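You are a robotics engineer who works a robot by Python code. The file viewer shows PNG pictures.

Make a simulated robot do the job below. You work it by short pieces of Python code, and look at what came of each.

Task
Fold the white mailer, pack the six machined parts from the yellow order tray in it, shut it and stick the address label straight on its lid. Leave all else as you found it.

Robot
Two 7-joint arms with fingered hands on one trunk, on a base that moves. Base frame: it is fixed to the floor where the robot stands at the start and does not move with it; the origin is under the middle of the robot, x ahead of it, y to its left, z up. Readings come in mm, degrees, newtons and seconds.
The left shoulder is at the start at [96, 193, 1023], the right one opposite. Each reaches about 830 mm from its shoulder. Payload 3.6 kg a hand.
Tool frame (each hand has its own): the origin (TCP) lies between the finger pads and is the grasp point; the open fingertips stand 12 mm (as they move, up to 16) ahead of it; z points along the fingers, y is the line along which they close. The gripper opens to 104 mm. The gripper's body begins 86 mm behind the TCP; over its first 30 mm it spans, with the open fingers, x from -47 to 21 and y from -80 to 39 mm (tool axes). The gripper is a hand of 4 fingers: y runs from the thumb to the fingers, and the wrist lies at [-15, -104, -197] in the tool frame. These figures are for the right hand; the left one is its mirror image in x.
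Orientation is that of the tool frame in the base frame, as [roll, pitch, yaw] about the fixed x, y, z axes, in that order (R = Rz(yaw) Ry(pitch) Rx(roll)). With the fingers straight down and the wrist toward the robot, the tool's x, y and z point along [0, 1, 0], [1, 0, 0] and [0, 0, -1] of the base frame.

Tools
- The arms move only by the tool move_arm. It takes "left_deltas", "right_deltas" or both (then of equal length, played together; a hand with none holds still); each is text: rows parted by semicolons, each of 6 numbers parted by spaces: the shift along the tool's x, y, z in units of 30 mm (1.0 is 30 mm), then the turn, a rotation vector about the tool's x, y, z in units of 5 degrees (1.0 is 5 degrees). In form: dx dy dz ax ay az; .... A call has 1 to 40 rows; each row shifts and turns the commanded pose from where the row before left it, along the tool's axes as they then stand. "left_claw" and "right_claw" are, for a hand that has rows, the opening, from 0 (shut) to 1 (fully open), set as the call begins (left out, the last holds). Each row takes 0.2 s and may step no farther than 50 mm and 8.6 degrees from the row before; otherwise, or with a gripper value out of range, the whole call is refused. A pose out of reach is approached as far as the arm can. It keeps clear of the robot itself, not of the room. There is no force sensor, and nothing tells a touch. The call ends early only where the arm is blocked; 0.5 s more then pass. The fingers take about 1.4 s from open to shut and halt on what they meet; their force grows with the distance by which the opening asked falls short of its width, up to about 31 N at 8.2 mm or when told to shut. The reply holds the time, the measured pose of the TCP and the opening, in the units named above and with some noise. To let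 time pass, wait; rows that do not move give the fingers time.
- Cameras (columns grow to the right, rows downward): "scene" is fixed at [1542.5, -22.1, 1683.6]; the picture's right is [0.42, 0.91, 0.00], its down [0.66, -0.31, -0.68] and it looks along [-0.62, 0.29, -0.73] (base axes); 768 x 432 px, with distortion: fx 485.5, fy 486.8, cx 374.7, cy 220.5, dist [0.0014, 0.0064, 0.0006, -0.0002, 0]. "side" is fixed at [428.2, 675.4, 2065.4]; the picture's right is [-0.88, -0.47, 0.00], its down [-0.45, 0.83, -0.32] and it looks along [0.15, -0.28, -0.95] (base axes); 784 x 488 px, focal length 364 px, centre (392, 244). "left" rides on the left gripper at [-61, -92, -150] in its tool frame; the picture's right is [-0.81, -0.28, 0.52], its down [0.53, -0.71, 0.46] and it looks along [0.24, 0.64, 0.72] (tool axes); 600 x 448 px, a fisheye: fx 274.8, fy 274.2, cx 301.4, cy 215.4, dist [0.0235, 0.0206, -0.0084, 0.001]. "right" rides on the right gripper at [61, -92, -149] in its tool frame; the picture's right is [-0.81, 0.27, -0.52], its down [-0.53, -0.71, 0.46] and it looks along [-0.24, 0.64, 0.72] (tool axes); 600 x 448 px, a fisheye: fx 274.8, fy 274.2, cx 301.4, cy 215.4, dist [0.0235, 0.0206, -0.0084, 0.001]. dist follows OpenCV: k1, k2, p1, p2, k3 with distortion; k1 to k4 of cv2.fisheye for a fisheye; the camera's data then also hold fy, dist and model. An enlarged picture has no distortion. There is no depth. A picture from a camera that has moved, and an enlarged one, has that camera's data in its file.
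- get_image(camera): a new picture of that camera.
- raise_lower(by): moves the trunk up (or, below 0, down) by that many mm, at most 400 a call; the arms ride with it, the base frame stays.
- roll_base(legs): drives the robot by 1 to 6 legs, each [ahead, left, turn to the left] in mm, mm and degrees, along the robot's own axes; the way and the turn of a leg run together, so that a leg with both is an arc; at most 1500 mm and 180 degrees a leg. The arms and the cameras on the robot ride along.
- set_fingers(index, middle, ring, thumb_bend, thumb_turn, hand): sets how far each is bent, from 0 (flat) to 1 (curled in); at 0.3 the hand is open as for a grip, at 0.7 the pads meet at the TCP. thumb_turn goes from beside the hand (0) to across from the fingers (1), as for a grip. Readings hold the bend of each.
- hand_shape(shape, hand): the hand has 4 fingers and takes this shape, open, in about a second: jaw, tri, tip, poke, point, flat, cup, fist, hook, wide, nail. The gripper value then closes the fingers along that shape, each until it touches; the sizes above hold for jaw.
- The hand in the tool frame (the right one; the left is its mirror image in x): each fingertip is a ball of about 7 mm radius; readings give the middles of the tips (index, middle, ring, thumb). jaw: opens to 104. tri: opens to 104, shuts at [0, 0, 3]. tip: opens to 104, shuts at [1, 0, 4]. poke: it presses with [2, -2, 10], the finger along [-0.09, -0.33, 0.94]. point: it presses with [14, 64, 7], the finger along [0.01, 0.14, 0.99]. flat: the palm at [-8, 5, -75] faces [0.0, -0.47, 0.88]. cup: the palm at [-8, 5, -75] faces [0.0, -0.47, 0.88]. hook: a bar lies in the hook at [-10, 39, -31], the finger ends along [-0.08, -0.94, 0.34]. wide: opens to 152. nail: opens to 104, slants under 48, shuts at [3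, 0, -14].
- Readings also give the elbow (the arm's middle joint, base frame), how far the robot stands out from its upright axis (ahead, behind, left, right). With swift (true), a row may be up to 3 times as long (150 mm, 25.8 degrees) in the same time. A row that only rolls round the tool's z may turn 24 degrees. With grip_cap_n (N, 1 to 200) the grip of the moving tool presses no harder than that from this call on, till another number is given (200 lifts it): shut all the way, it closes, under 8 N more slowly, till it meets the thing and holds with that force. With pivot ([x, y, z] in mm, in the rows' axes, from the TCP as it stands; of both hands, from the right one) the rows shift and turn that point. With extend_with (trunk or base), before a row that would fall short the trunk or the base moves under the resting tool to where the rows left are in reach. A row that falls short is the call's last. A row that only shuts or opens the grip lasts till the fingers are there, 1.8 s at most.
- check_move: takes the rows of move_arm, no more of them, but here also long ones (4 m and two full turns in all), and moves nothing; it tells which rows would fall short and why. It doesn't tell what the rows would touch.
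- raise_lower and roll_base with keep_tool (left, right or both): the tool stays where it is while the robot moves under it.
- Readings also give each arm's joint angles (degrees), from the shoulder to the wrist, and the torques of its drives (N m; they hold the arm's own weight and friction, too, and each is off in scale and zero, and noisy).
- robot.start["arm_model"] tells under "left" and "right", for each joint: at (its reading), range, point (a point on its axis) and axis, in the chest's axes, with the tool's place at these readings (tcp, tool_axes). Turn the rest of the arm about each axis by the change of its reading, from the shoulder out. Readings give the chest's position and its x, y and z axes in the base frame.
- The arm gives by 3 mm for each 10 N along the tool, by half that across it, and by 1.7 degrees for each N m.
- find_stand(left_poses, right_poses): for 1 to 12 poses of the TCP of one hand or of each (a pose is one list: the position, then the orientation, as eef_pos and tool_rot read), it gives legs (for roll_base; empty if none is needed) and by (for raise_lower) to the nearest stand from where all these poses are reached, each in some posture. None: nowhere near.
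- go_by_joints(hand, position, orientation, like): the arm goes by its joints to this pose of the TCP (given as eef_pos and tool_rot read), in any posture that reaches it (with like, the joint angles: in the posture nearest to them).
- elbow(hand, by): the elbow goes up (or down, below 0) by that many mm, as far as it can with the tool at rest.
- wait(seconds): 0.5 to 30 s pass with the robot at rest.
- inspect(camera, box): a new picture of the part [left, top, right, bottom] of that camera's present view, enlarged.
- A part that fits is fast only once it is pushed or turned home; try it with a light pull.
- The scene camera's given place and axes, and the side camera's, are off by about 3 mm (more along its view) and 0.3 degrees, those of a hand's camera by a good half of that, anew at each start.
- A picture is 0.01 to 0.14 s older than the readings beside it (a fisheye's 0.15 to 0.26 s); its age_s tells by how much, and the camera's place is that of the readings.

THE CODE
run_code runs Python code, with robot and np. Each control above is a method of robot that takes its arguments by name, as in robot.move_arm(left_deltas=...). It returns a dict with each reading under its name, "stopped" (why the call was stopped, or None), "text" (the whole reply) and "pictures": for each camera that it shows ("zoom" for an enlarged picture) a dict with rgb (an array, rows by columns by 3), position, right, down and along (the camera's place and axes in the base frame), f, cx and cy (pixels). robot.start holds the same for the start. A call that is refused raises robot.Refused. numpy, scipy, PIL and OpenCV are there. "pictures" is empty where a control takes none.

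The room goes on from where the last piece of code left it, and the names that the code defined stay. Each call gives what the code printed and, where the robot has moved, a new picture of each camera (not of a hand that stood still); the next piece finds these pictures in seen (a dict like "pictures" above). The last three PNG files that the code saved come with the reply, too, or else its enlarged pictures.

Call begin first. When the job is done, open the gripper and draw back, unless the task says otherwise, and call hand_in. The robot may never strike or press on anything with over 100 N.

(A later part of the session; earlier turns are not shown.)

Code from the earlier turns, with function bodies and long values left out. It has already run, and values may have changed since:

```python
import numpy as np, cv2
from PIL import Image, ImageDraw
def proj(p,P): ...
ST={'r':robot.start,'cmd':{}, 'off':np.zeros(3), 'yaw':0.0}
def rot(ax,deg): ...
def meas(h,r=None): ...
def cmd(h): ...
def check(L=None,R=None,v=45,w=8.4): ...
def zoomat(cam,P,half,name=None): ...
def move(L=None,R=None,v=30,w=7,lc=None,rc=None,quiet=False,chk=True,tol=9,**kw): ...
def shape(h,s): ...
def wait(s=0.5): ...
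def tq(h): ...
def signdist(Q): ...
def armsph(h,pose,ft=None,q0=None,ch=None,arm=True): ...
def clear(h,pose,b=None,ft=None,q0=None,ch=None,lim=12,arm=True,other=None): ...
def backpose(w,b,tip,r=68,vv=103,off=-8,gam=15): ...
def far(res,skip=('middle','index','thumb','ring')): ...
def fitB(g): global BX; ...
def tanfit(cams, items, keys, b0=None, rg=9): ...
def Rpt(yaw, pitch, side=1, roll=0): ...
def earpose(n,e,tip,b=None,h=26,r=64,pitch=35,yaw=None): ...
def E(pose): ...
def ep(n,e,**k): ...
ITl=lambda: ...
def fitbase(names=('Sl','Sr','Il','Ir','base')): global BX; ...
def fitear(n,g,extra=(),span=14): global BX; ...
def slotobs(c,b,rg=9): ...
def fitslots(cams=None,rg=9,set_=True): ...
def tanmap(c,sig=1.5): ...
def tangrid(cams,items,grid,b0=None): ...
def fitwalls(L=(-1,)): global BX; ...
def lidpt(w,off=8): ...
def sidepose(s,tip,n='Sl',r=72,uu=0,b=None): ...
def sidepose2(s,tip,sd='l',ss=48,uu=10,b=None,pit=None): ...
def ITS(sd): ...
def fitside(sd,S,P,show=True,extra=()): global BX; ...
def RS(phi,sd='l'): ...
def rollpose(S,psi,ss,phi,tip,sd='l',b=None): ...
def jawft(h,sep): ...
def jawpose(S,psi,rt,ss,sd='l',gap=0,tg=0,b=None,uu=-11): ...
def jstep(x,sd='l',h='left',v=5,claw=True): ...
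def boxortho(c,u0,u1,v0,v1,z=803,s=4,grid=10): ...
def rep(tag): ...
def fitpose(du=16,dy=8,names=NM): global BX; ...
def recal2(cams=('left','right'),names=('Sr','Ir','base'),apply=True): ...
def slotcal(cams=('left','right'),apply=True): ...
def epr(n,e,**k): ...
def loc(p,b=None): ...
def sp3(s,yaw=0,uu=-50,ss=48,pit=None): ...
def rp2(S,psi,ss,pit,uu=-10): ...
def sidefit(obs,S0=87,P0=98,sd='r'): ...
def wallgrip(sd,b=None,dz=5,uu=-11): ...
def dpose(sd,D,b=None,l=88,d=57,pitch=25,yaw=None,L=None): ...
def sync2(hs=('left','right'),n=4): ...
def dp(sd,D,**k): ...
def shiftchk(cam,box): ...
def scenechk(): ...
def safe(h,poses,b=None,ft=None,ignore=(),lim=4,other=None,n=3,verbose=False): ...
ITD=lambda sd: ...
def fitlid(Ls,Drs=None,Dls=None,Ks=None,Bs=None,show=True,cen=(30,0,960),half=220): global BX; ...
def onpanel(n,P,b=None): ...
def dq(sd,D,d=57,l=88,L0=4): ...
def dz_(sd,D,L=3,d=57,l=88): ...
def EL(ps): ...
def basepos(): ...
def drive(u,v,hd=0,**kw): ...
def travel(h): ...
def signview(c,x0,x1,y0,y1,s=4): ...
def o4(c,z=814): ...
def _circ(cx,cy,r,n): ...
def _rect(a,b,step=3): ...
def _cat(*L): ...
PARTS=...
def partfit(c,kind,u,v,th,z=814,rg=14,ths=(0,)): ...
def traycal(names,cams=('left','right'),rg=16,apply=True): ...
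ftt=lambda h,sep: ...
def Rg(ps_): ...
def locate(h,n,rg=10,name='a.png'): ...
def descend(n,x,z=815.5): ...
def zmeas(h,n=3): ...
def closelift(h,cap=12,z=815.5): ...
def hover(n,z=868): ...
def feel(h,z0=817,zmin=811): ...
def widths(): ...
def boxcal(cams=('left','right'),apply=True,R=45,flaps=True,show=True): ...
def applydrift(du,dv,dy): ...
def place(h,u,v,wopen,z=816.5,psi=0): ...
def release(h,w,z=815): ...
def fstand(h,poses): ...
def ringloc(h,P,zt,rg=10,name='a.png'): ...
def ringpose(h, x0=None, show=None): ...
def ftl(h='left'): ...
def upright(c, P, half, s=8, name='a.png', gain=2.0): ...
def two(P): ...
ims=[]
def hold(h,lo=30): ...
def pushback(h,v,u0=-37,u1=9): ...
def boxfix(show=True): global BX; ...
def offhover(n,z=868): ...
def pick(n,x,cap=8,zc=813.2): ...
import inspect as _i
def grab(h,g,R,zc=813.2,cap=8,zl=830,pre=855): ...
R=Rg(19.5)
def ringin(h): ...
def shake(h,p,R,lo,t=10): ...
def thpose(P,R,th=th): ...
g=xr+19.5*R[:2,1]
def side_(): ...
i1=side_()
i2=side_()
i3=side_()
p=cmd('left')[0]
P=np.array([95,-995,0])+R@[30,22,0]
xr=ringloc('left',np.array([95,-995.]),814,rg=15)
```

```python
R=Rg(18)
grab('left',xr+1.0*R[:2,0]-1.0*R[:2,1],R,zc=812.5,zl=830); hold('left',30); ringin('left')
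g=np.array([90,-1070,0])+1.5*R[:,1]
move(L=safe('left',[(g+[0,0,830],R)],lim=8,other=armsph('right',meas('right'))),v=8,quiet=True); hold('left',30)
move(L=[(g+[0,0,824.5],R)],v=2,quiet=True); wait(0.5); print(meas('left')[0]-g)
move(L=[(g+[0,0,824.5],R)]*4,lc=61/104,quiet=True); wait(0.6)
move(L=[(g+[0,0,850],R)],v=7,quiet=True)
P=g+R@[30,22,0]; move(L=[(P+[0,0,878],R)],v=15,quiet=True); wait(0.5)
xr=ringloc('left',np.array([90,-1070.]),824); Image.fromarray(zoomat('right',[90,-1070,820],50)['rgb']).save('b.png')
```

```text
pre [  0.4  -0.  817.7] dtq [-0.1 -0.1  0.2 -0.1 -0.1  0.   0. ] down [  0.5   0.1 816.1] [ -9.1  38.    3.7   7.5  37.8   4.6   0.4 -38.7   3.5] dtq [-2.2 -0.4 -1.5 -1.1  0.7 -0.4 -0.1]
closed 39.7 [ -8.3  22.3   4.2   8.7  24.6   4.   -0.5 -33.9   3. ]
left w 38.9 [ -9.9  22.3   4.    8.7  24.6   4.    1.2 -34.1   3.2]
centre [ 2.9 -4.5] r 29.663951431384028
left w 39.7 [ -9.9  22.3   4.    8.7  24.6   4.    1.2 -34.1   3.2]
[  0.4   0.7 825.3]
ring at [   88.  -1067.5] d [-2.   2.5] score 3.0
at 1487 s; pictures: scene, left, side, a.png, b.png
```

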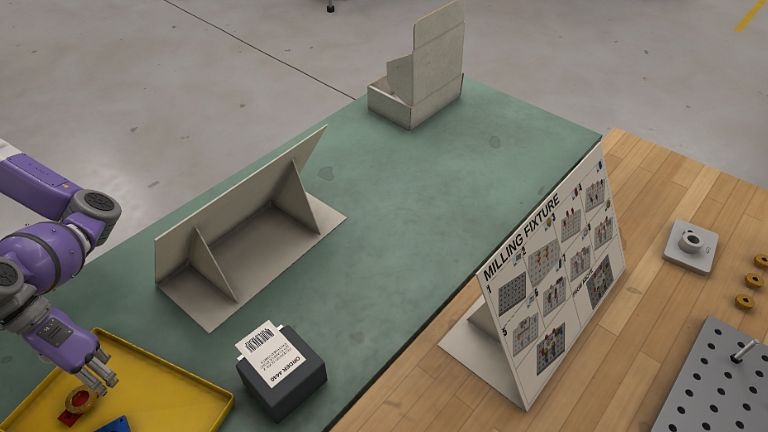

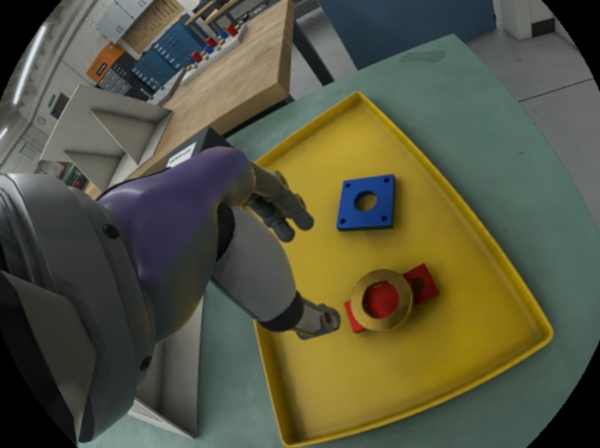

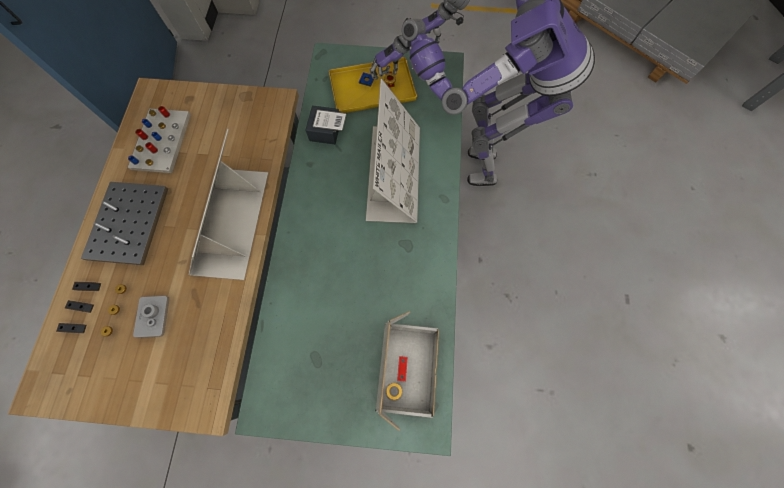

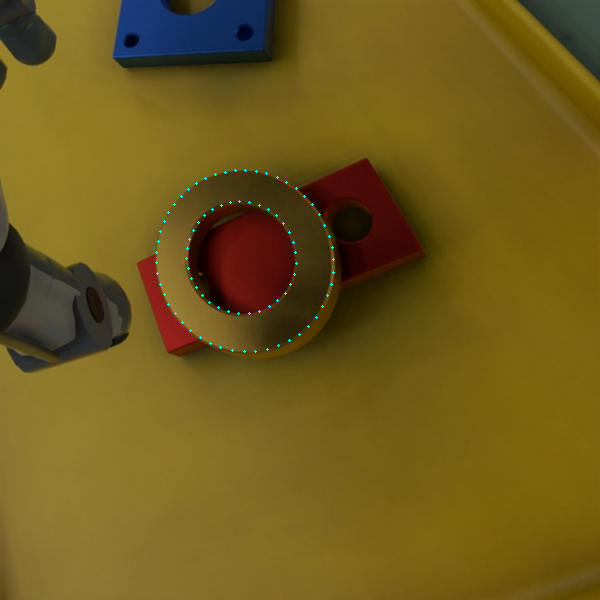

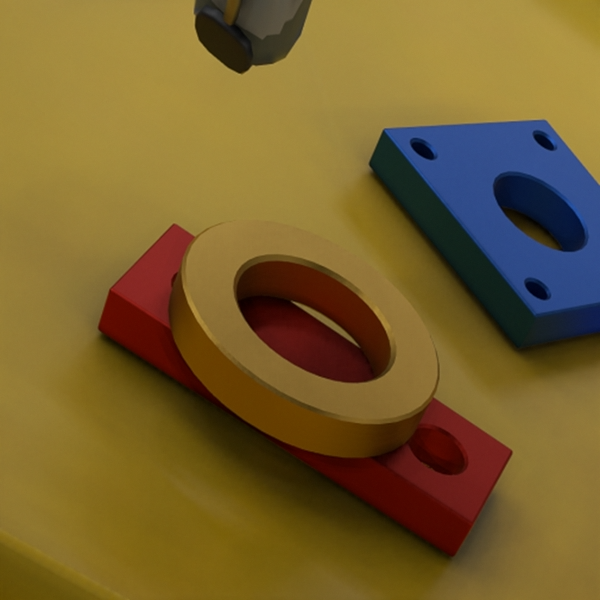

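```python
g=np.r_[xr+1.0*R[:2,0]+0.5*R[:2,1],0]
move(L=safe('left',[(g+[0,0,860],R),(g+[0,0,835],R)],lim=8,other=armsph('right',meas('right'))),v=10,quiet=True)
move(L=[(g+[0,0,820.5],R)],v=3,quiet=True); wait(0.6); print(meas('left')[0]-g,ftl('left'))
def side_(dz=-3): return zoomat('right',meas('left')[0]+[0,0,dz],48)['rgb']
i1=side_()
move(L=[(g+[0,0,820.5],R)]*4,lc=0.0,grip_cap_n=7,quiet=True); wait(1.5); hold('left',-1); ringin('left'); i2=side_()
Image.fromarray(np.hstack([i1,i2])).save('a.png')
```

```text
[  0.    1.5 822.9] [ -9.   37.6   3.8   8.8  38.7   3.8  -0.5 -38.6   2.7]
left w 42.2 [ -9.1  27.5   4.4   9.8  27.6   3.5  -0.1 -32.3   3.1]
centre [ 0.5 -1.6] r 30.674175984910537
at 1494 s; pictures: scene, left, side, a.png
```

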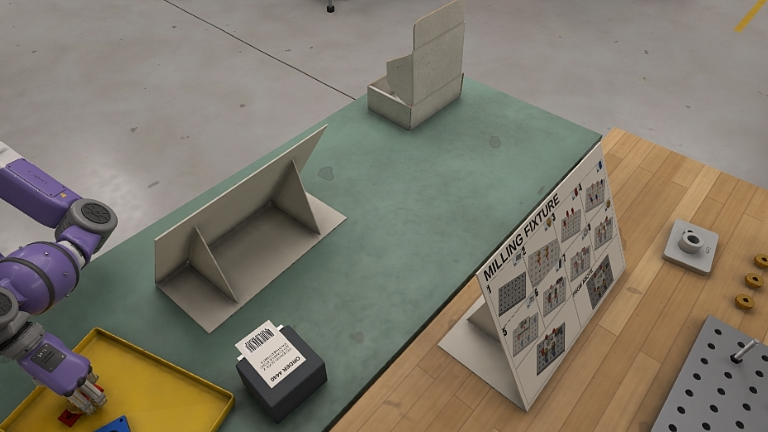

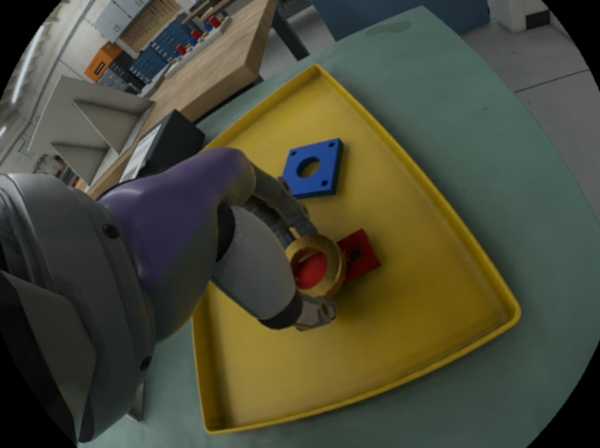

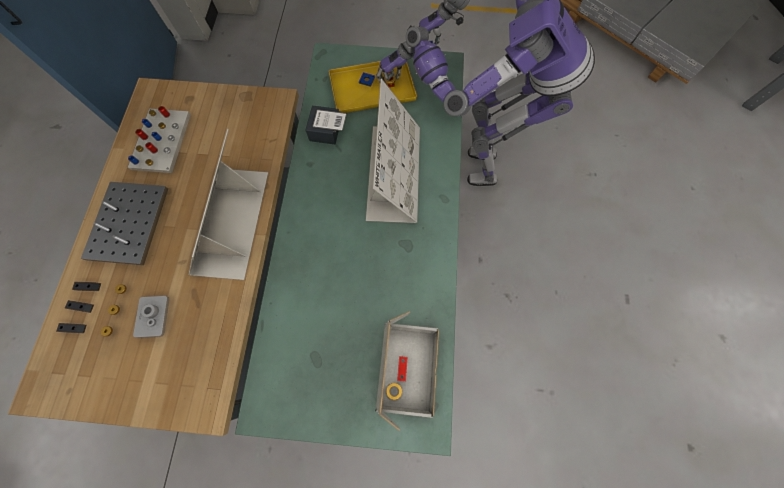

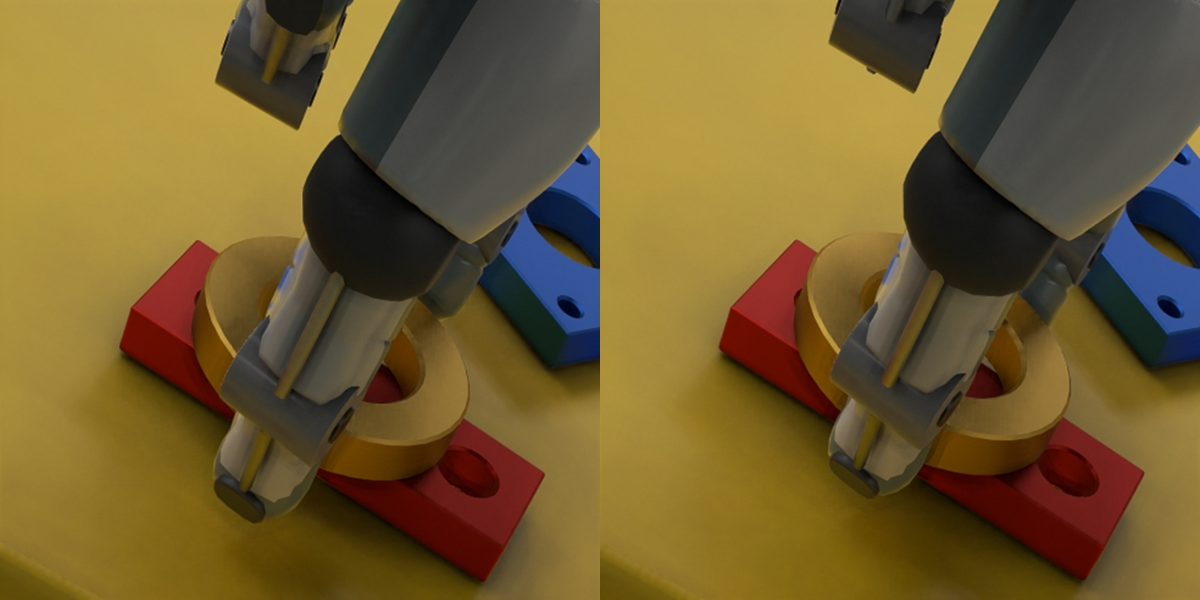

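```python
move(L=[(g+[0,0,832],R)],v=3,quiet=True); p=np.array([100,-1000,832.]); move(L=[(p,R)],v=8,quiet=True); hold('left',30); ringin('left')
ims=[ringpose('left')[0]['rgb']]; s1=side_()
move(L=[(p+[0,0,30],R),(p,R)]*3+[(p+[-15,0,3],R),(p+[12,0,3],R)]*2+[(p+[0,-25,3],R),(p+[0,3,3],R)]*2+[(p,R)],v=35,quiet=True); hold('left',30); ringin('left'); ims.append(ringpose('left')[0]['rgb'])
wait(30); hold('left',30); ringin('left'); ims.append(ringpose('left')[0]['rgb'])
Image.fromarray(np.hstack(ims)).resize((1500,500)).save('a.png'); Image.fromarray(np.hstack([s1,side_()])).save('b.png')
```

```text
left w 20.4 [ -9.3  15.6   3.1   9.6  14.9   3.7  -0.3 -15.2   1.6]
Traceback (most recent call last):
  File "code212", line 1, in <module>
    move(L=[(g+[0,0,832],R)],v=3,quiet=True); p=np.array([100,-1000,832.]); move(L=[(p,R)],v=8,quiet=True); hold('left',30); ringin('left')
                                                                                                            ~~~~^^^^^^^^^^^
  File "code181", line 3, in hold
    if w<lo: raise RuntimeError('lost it')
             ^^^^^^^^^^^^^^^^^^^^^^^^^^^^^
RuntimeError: lost it
at 1497 s; pictures: scene, left, side
```

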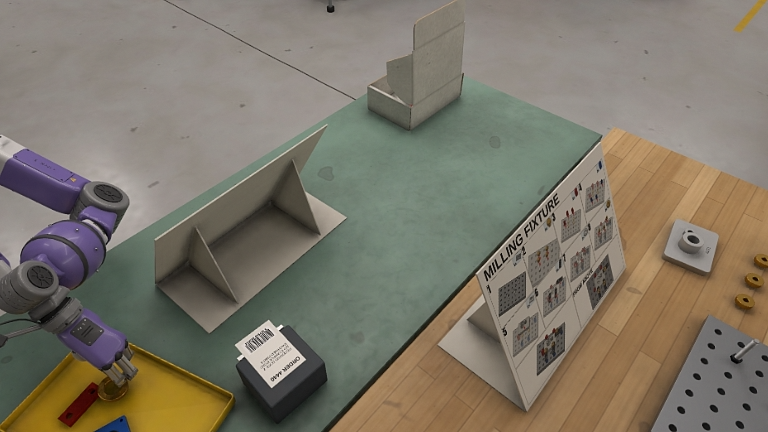

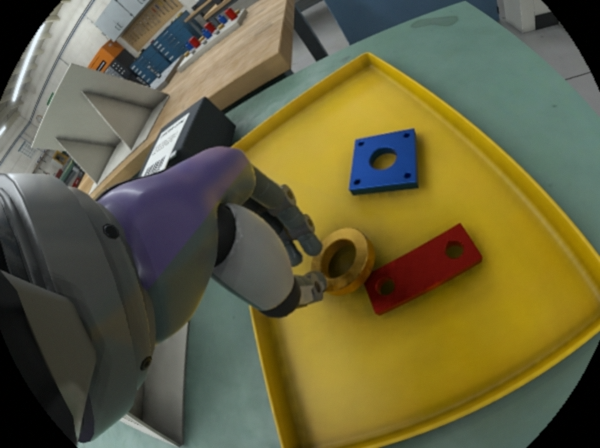

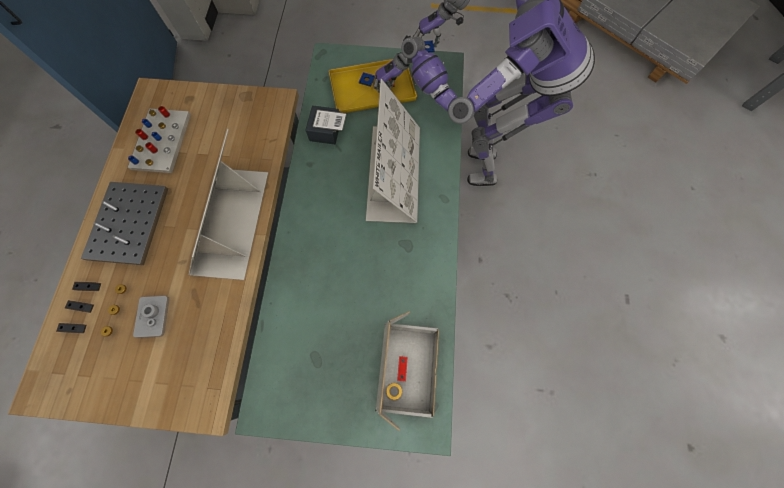

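```python
p=cmd('left')[0]; move(L=[(np.r_[p[:2],850.],R)],v=8,lc=36/104,grip_cap_n=200,quiet=True)
P=np.array([100,-1040,0])+R@[35,22,0]; move(L=[(P+[0,0,885],R)],v=15,quiet=True); wait(0.5)
xr=ringloc('left',np.array([97,-1020.]),814,rg=15)
PARTS['barA']=['bar',90,-1074,16.5]; xA=locate('left','barA',name='b.png'); PARTS['plateB']=['plate',184,-1064,-13.8]; xP=locate('left','plateB',name='c.png')
for ps_ in (-13.8,-5,5):
    for P in ([205,-970,815],[200,-1020,815],[215,-1025,815]):
        try: safe('left',[(np.array(P,float),Rg(ps_))],lim=8,other=armsph('right',meas('right'))); print(ps_,P,'ok',check(L=[(np.array(P,float),Rg(ps_))]))
        except Exception as e: print(ps_,P,e)
```

```text
ring at [  109.5 -1016. ] d [12.5  4. ] score 2.2
barA seen at [   88.5 -1071.     15.5] d [-1.5  3. ] score 2.2
plateB seen at [  186.5 -1064.    -14.8] d [2.5 0. ] score 3.4
CLEAR left {'indextip-table': 4, 'middletip-table': 3, 'thumbtip-table': 4, 'fore-SIGN': 0}
-13.8 [205, -970, 815] too close
CLEAR left {'indextip-table': 4, 'middletip-table': 3, 'thumbtip-table': 4}
-13.8 [200, -1020, 815] too close
CLEAR left {'indextip-table': 4, 'middletip-table': 3, 'thumbtip-table': 4}
-13.8 [215, -1025, 815] too close
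CLEAR left {'indextip-table': 4, 'middletip-table': 3, 'thumbtip-table': 4}
-5 [205, -970, 815] too close
CLEAR left {'indextip-table': 4, 'middletip-table': 3, 'thumbtip-table': 4}
-5 [200, -1020, 815] too close
CLEAR left {'indextip-table': 4, 'middletip-table': 3, 'thumbtip-table': 4}
-5 [215, -1025, 815] too close
CLEAR left {'indextip-table': 4, 'middletip-table': 3, 'thumbtip-table': 4}
5 [205, -970, 815] too close
CLEAR left {'indextip-table': 4, 'middletip-table': 3, 'thumbtip-table': 4}
5 [200, -1020, 815] too close
CLEAR left {'indextip-table': 4, 'middletip-table': 3, 'thumbtip-table': 4}
5 [215, -1025, 815] too close
at 1500 s; pictures: scene, left, side, a.png, b.png, c.png
```

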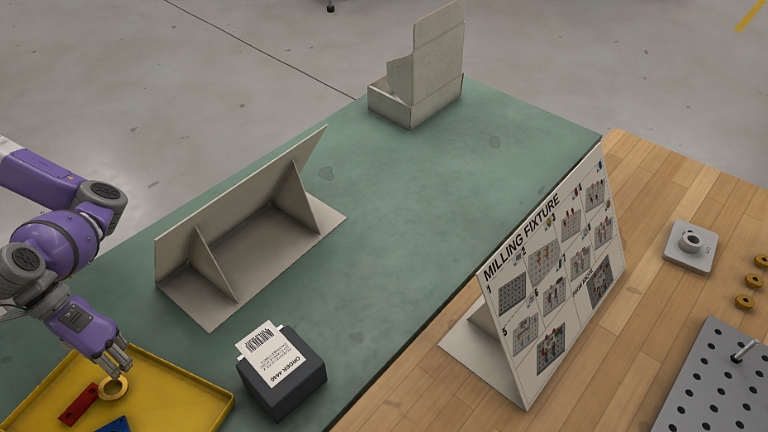

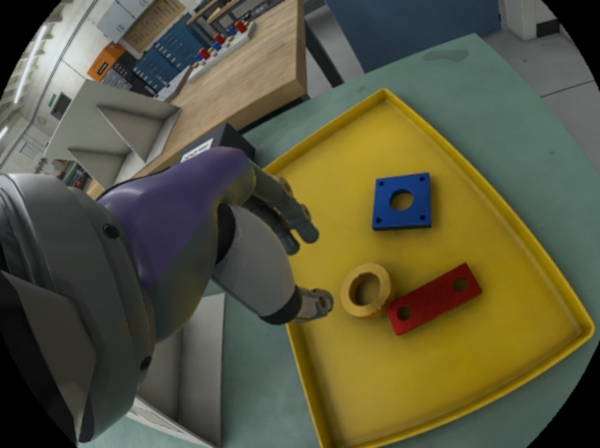

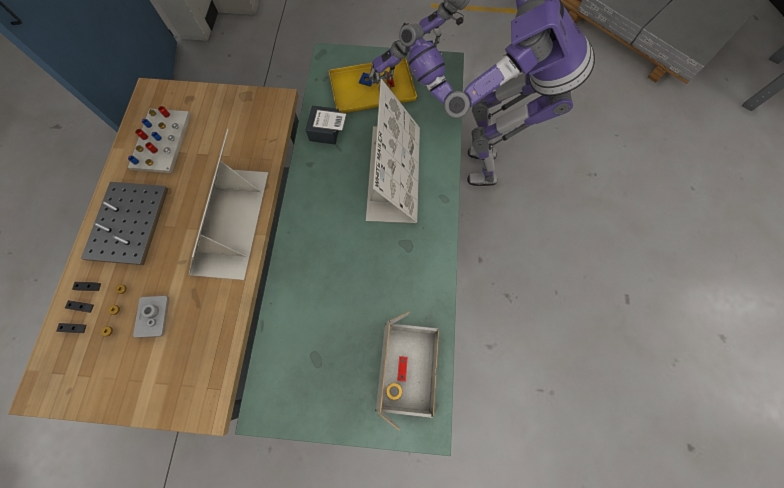

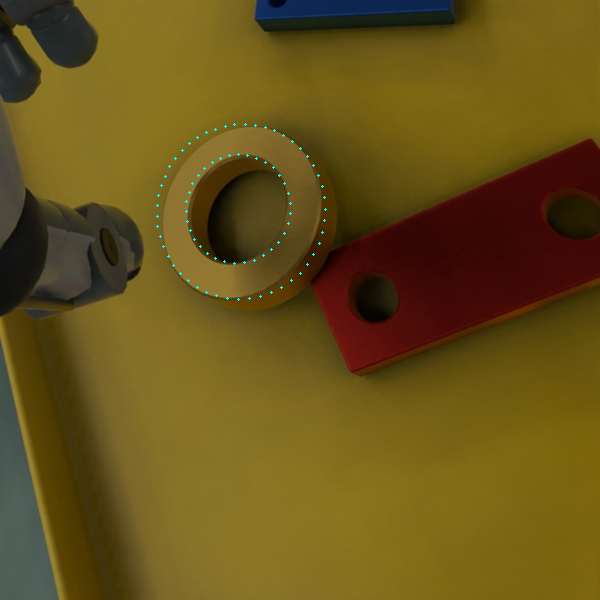

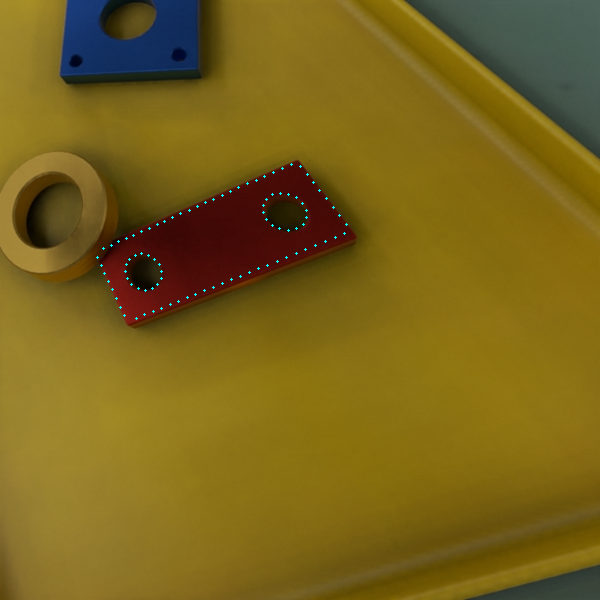

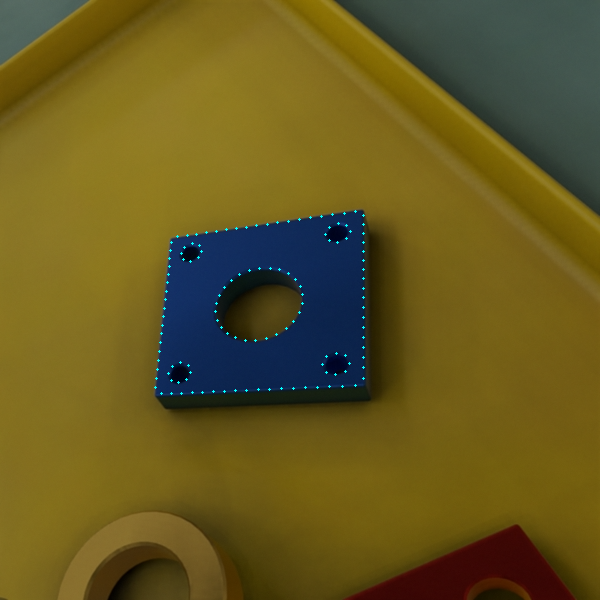

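```python
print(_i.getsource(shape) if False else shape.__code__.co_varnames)
shape('left','nail') if shape.__code__.co_varnames[0]=='h' else shape('nail','left')
ims=[]
for w in (24,18,10,0):
    move(L=[cmd('left')]*4,lc=w/104,grip_cap_n=200,quiet=True); wait(0.6); print(w,ST['r']['left_grip_width'],ST['r']['left_fingertips'])
    ims.append(zoomat('right',meas('left')[0]+[0,0,20],55)['rgb'])
Image.fromarray(np.hstack(ims)).resize((1800,450)).save('a.png')
a=zoomat('left',[108,-1016,818],45); b=zoomat('right',[108,-1016,818],45); Image.fromarray(np.hstack([a['rgb'],b['rgb']])).save('b.png')
```

```text
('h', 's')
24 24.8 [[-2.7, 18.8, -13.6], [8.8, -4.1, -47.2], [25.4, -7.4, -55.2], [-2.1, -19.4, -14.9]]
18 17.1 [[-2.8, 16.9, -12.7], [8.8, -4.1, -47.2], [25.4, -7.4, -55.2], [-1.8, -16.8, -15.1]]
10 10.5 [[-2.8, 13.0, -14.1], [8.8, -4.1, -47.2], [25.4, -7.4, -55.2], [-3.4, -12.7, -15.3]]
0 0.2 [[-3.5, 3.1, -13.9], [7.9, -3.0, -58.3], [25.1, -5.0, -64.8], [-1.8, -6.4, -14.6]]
at 1512 s; pictures: scene, left, side, a.png, b.png
```

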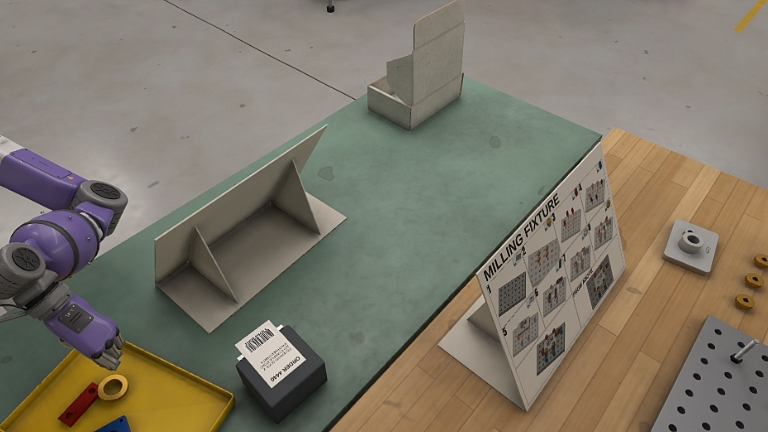

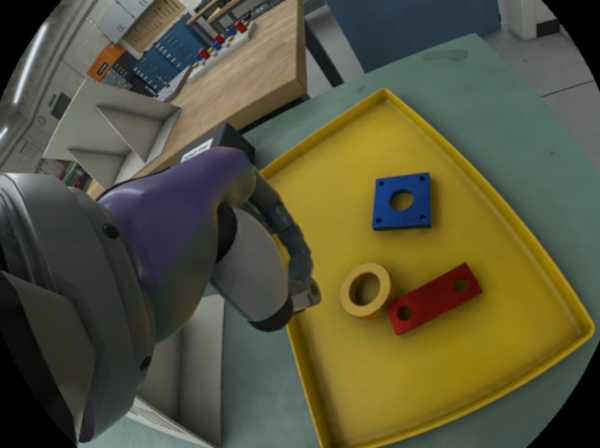

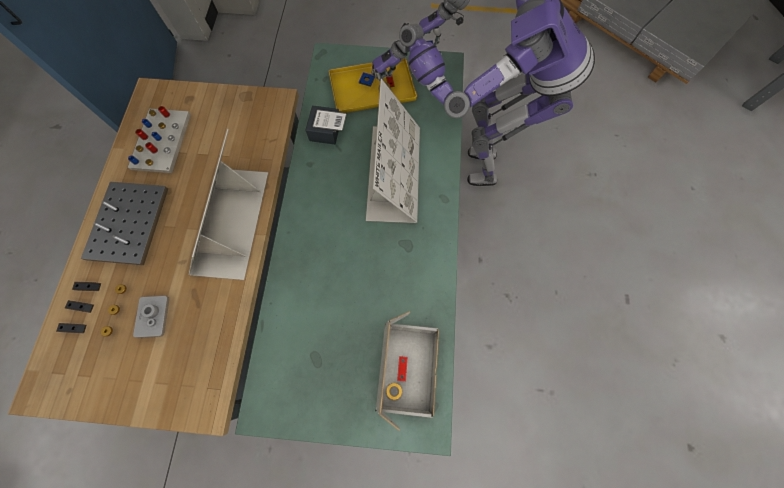

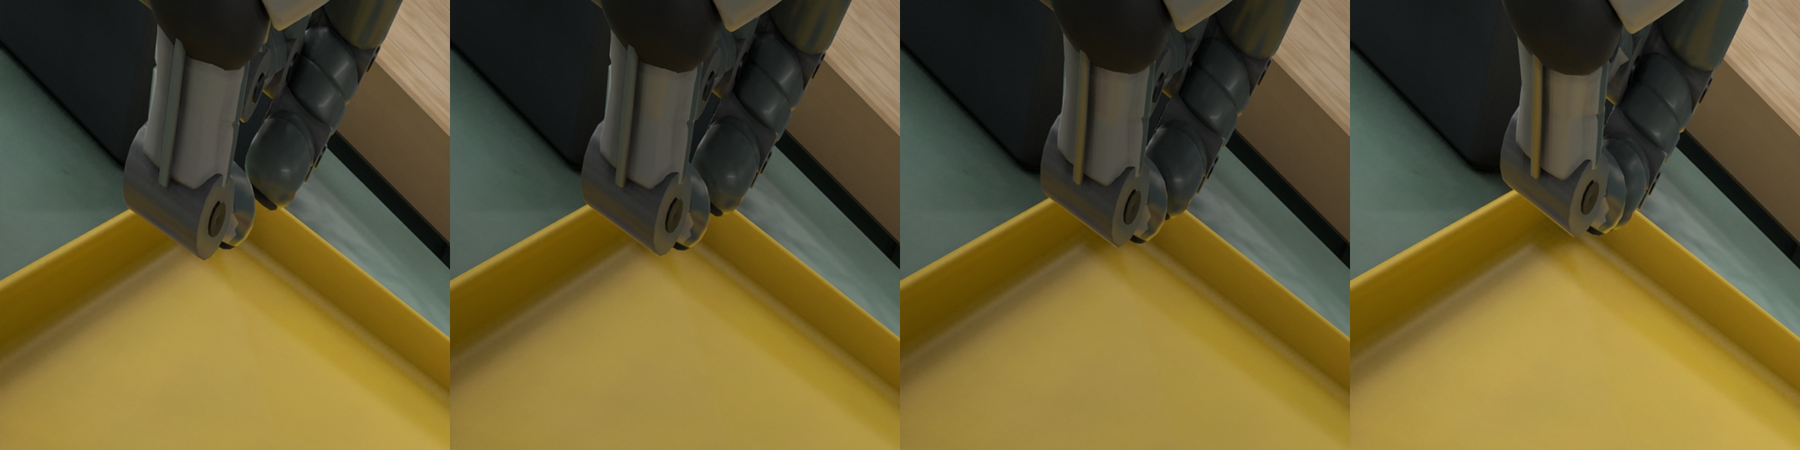

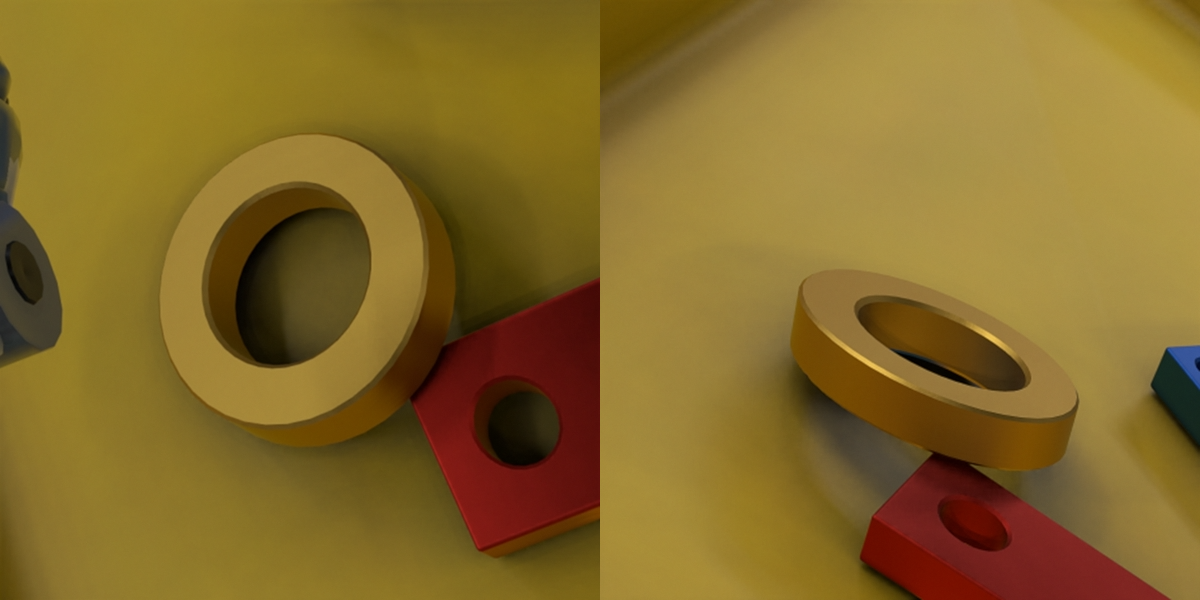

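```python
from scipy.optimize import minimize
def ringfit3(C,x0):
    t=np.linspace(0,2*np.pi,60,endpoint=False); Q=np.vstack([np.c_[r*np.cos(t),r*np.sin(t),0*t] for r in (24.2,15.2)])
    def P(x): return x[:3]+Q@(rot('x',x[3])@rot('y',x[4])).T
    x=np.array(x0,float)
    for sg in (6,3,1.5):
        G=[]
        for c in C:
            im=cv2.GaussianBlur(np.sqrt(c['rgb'].astype(np.float32)),(0,0),1.2); g_=np.sqrt((cv2.Sobel(im,cv2.CV_32F,0,1)**2+cv2.Sobel(im,cv2.CV_32F,1,0)**2).sum(2)); G.append(cv2.GaussianBlur(np.sqrt(g_),(0,0),sg))
        def f(x):
            s=0
            for c,g_ in zip(C,G):
                uv=proj(c,P(x)).astype(np.float32); s+=cv2.remap(g_,uv[None,:,0].copy(),uv[None,:,1].copy(),cv2.INTER_LINEAR).mean()
            return -s
        x=minimize(f,x,method='Nelder-Mead',options=dict(initial_simplex=x+np.vstack([np.zeros(5),np.diag([1,1,1,2,2])])*sg/3,xatol=.05,fatol=1e-5)).x
    ims=[]
    for c in C:
        I=Image.fromarray(c['rgb']); D=ImageDraw.Draw(I)
        for a_,b_ in proj(c,P(x)): D.ellipse([a_-1,b_-1,a_+1,b_+1],fill=(0,255,255))
        ims.append(np.array(I))
    Image.fromarray(np.hstack(ims)).save('a.png'); return x
x3=ringfit3([a,b],[109,-1016,819,-8,9]); print(x3)
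move(L=[cmd('left')]*4,lc=17/104,quiet=True); wait(0.6); print(ST['r']['left_fingertips'])
for ps_ in (0,-5):
    Rn=Rg(ps_); g=np.r_[x3[:2],0]-20.5*Rn[:,1]+2.6*Rn[:,0]
    print(ps_,g,clear('left',(g+[0,0,798],Rn),lim=25,other=armsph('right',meas('right'))))
```

```text
[  108.1 -1017.3   817.9    -8.3     9.5]
[[-3.0, 15.9, -13.0], [7.5, -3.9, -47.3], [25.6, -7.3, -55.3], [-3.3, -16.3, -15.1]]
0 [   87.6 -1014.7     0. ] ({'index-table': 6, 'indextip-table': 3, 'middle-table': 22, 'thumb-table': 12, 'thumbtip-table': 5}, array([ 72. ,  34.8, -44. , 103.7,  27. , -81.3,  44.1]), 0.004509778920638007)
-5 [   87.9 -1012.9     0. ] ({'index-table': 6, 'indextip-table': 3, 'middle-table': 22, 'thumb-table': 12, 'thumbtip-table': 5}, array([ 71.9,  36.1, -43.4, 103.3,  30.5, -78.2,  38.8]), 0.00578429307195614)
at 1517 s; pictures: scene, left, side, a.png
```

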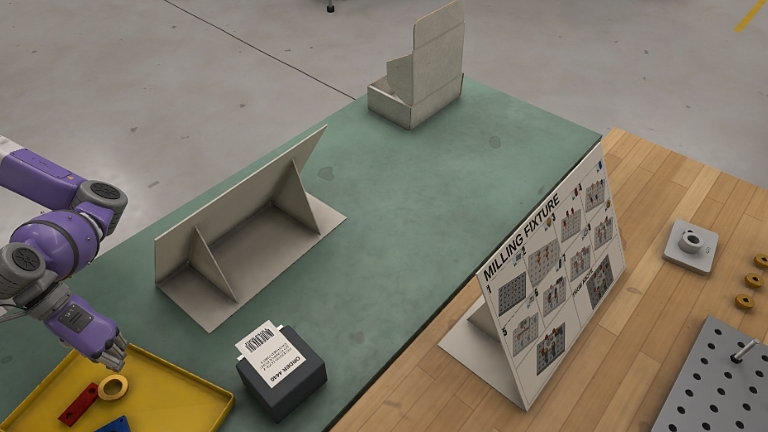

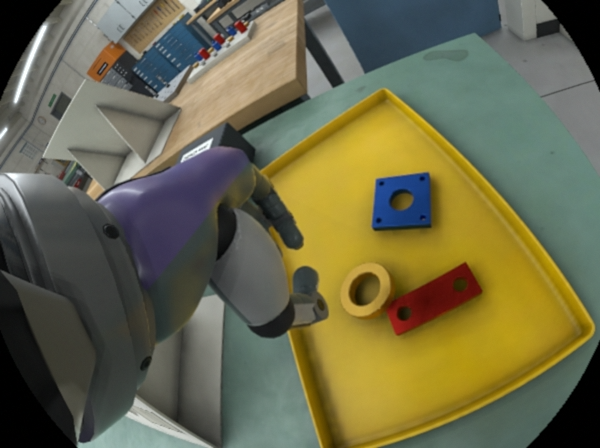

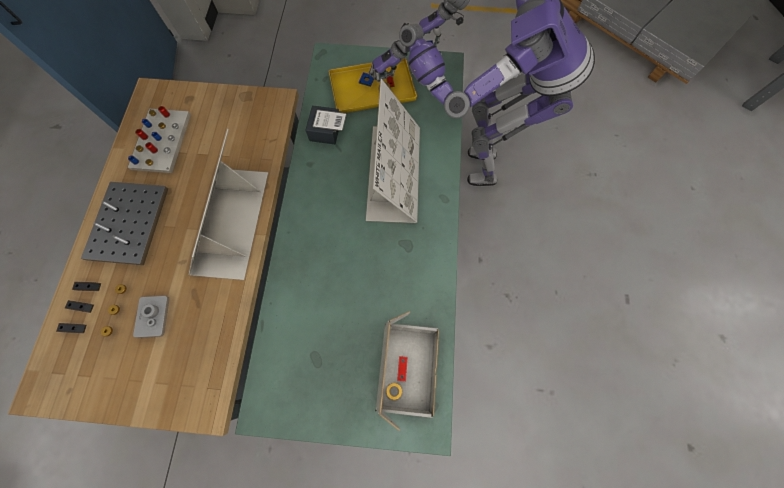

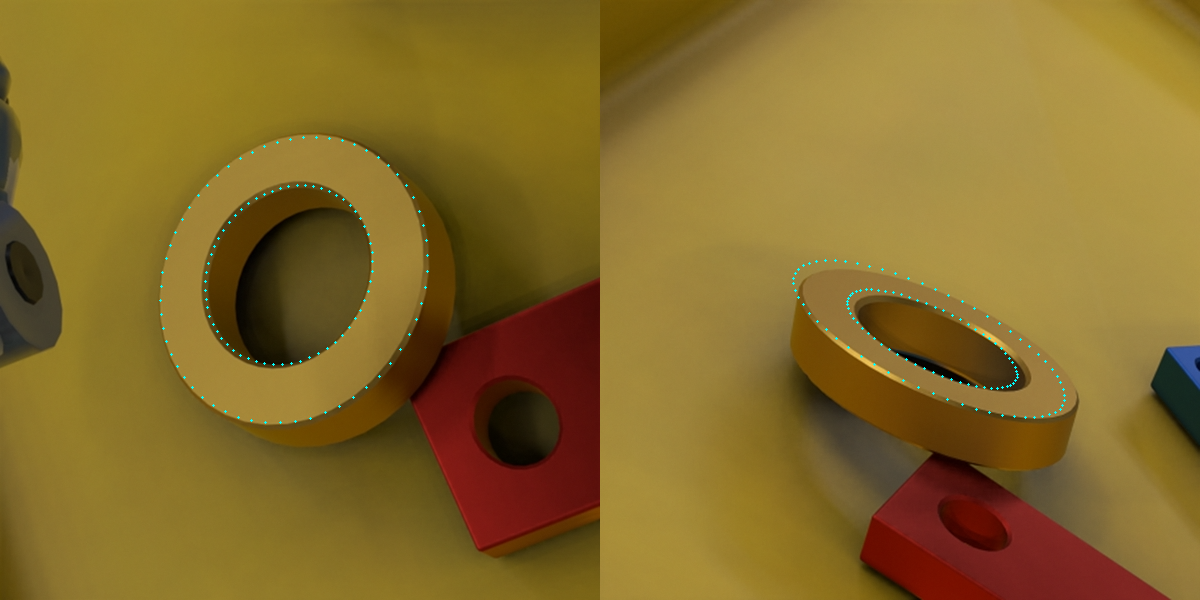

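```python
R=Rg(0); g=np.r_[x3[:2],0]-20.0*R[:,1]+2.8*R[:,0]
move(L=safe('left',[(g+[0,0,850],R),(g+[0,0,818],R)],lim=8,other=armsph('right',meas('right'))),v=12,quiet=True); wait(0.5); print(meas('left')[0]-g)
def two_(P,hf=45): return np.hstack([zoomat('left',P,hf)['rgb'],zoomat('right',P,hf)['rgb']])
Image.fromarray(two_([95,-1017,820])).save('a.png'); t0=tq('left')
move(L=[(g+[0,0,803],R)],v=3,quiet=True); wait(0.5); print(meas('left')[0]-g,tq('left')-t0,ST['r']['left_fingertips'])
Image.fromarray(two_([95,-1017,820])).save('b.png')
```

```text
[ -0.4   0.9 818.6]
[ -1.1  -0.3 804.4] [-1.1  0.  -0.6 -0.5  0.1 -0.1  0. ] [[-3.0, 15.9, -13.0], [7.5, -3.9, -47.3], [25.6, -7.3, -55.3], [-3.3, -16.3, -15.1]]
at 1521 s; pictures: scene, left, side, a.png, b.png
```

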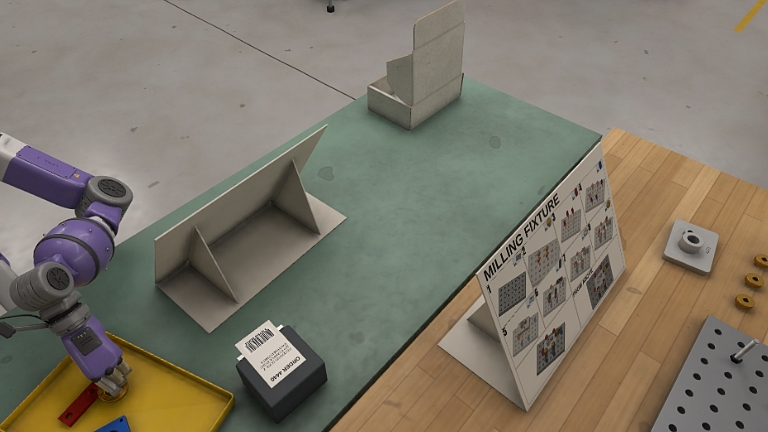

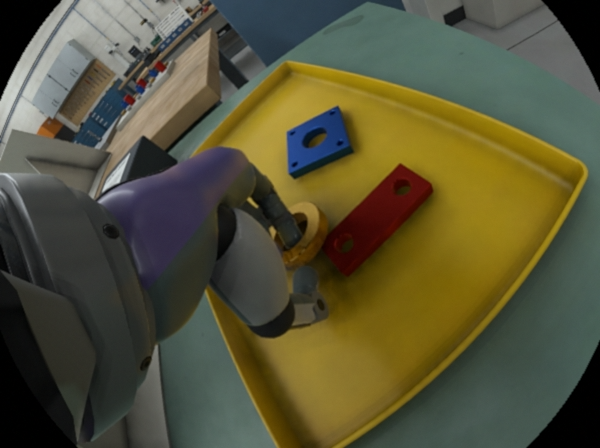

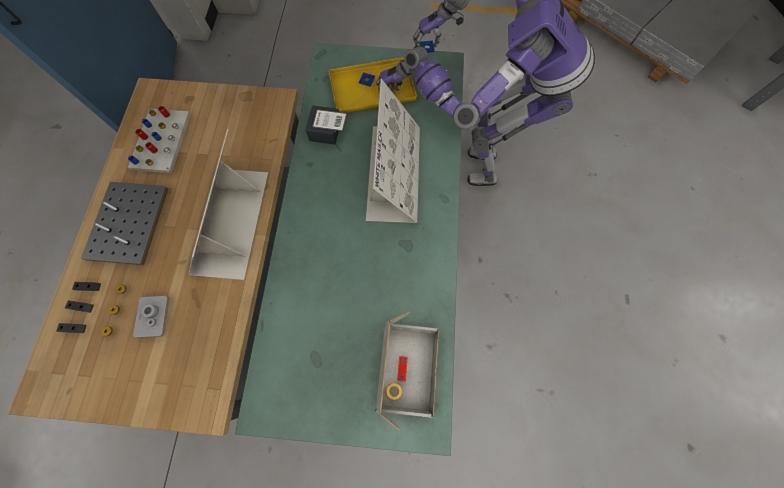

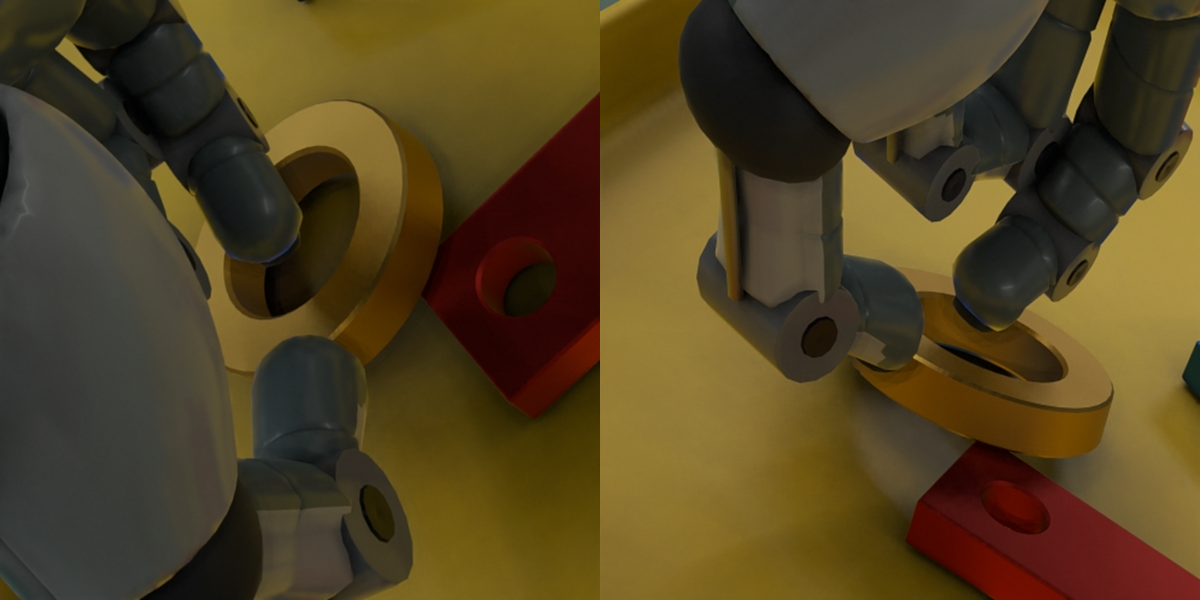

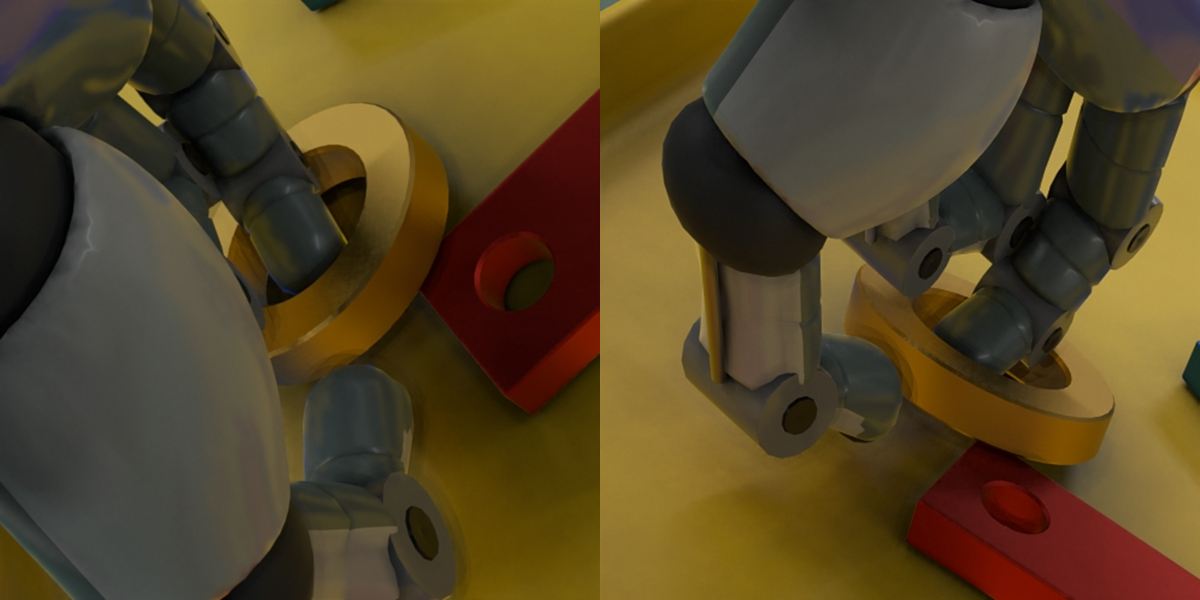

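```python
g=g-2.5*R[:,1]
move(L=[(g+[0,0,803.5],R)]*3,lc=13/104,quiet=True); wait(0.5)
move(L=[(g+[0,0,797.5],R)],v=2,quiet=True); wait(0.5); print(meas('left')[0]-g,tq('left')-t0,ST['r']['left_fingertips'])
Image.fromarray(two_([95,-1017,820])).save('b.png')
```

```text
[  0.6   1.2 798.3] [-0.9  0.5 -0.6 -0.5 -0.1 -0.1  0. ] [[-2.8, 14.1, -13.4], [8.5, -4.0, -46.6], [25.6, -7.3, -55.3], [-2.7, -13.5, -14.5]]
at 1524 s; pictures: scene, left, side, b.png
```

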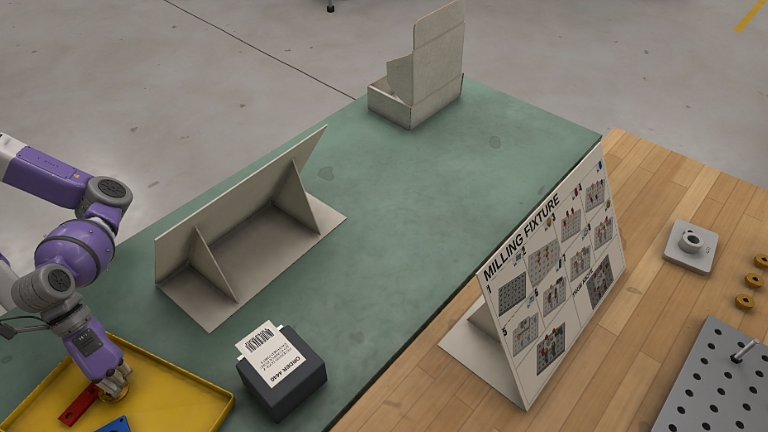

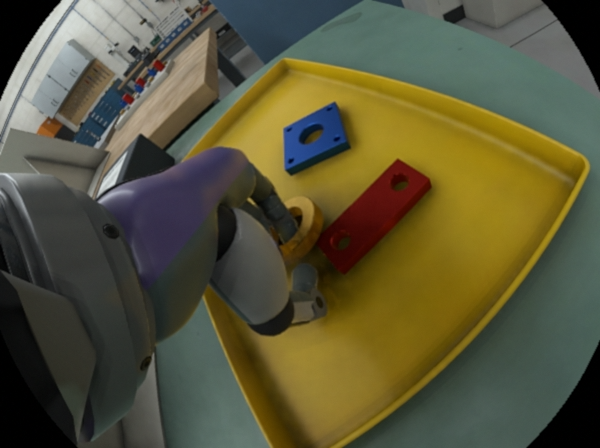

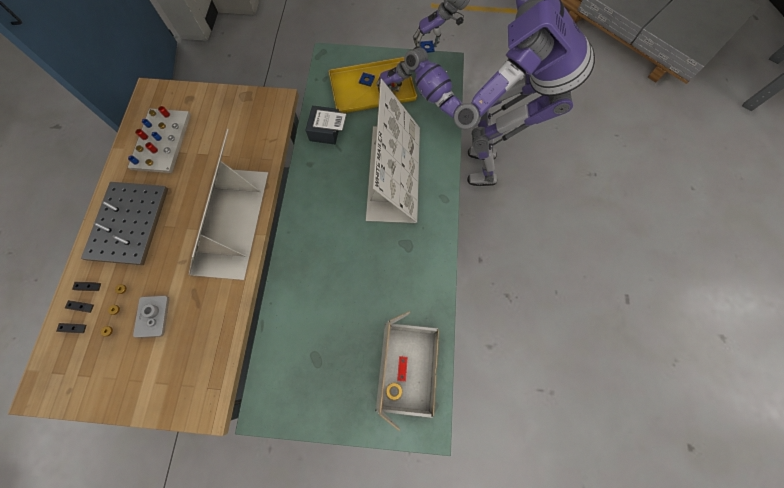

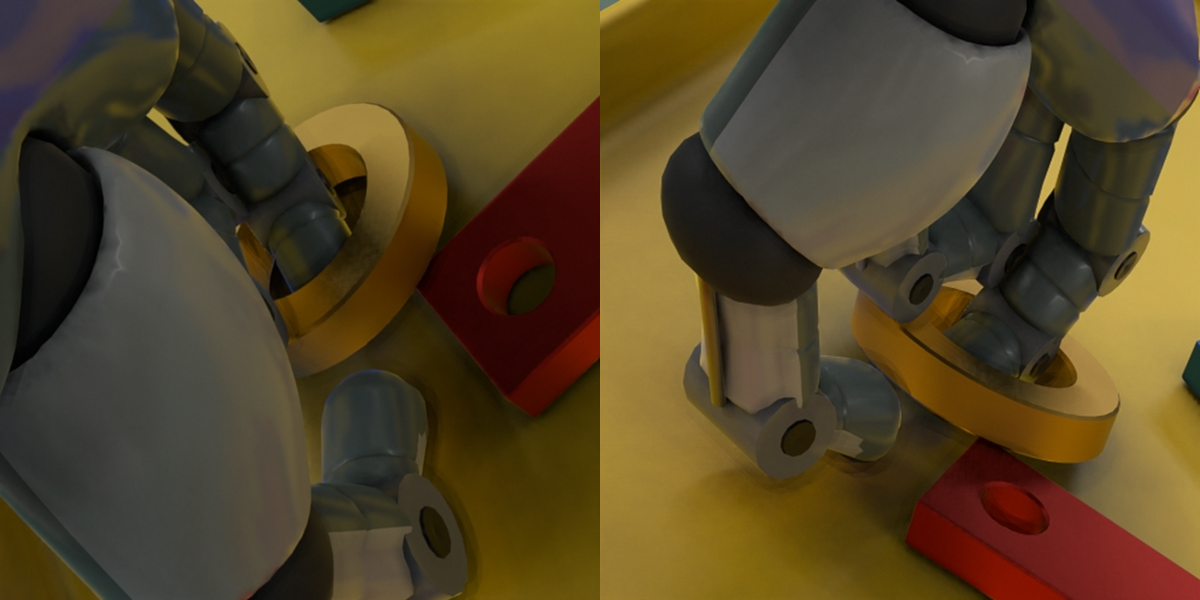

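```python
move(L=[(g+[0,0,797.0],R)]*4,lc=0.0,grip_cap_n=25,quiet=True); wait(1.0); print(ST['r']['left_grip_width'],ST['r']['left_fingertips'])
Image.fromarray(two_([95,-1017,820])).save('a.png')
move(L=[(g+[0,0,810],R)],v=3,quiet=True); move(L=[(g+[0,8,835],R)],v=5,quiet=True); wait(1.0); print(ST['r']['left_grip_width'],ST['r']['left_fingertips'])
Image.fromarray(two_(g+[12,8,842],50)).save('b.png')
```

```text
0.1 [[-4.0, 3.7, -14.0], [8.7, -2.2, -59.4], [24.9, -4.1, -65.5], [-3.3, -6.7, -15.5]]
0.1 [[-4.0, 3.7, -14.0], [8.7, -2.2, -59.4], [24.9, -4.1, -65.5], [-3.3, -6.7, -15.5]]
at 1531 s; pictures: scene, left, side, a.png, b.png
```

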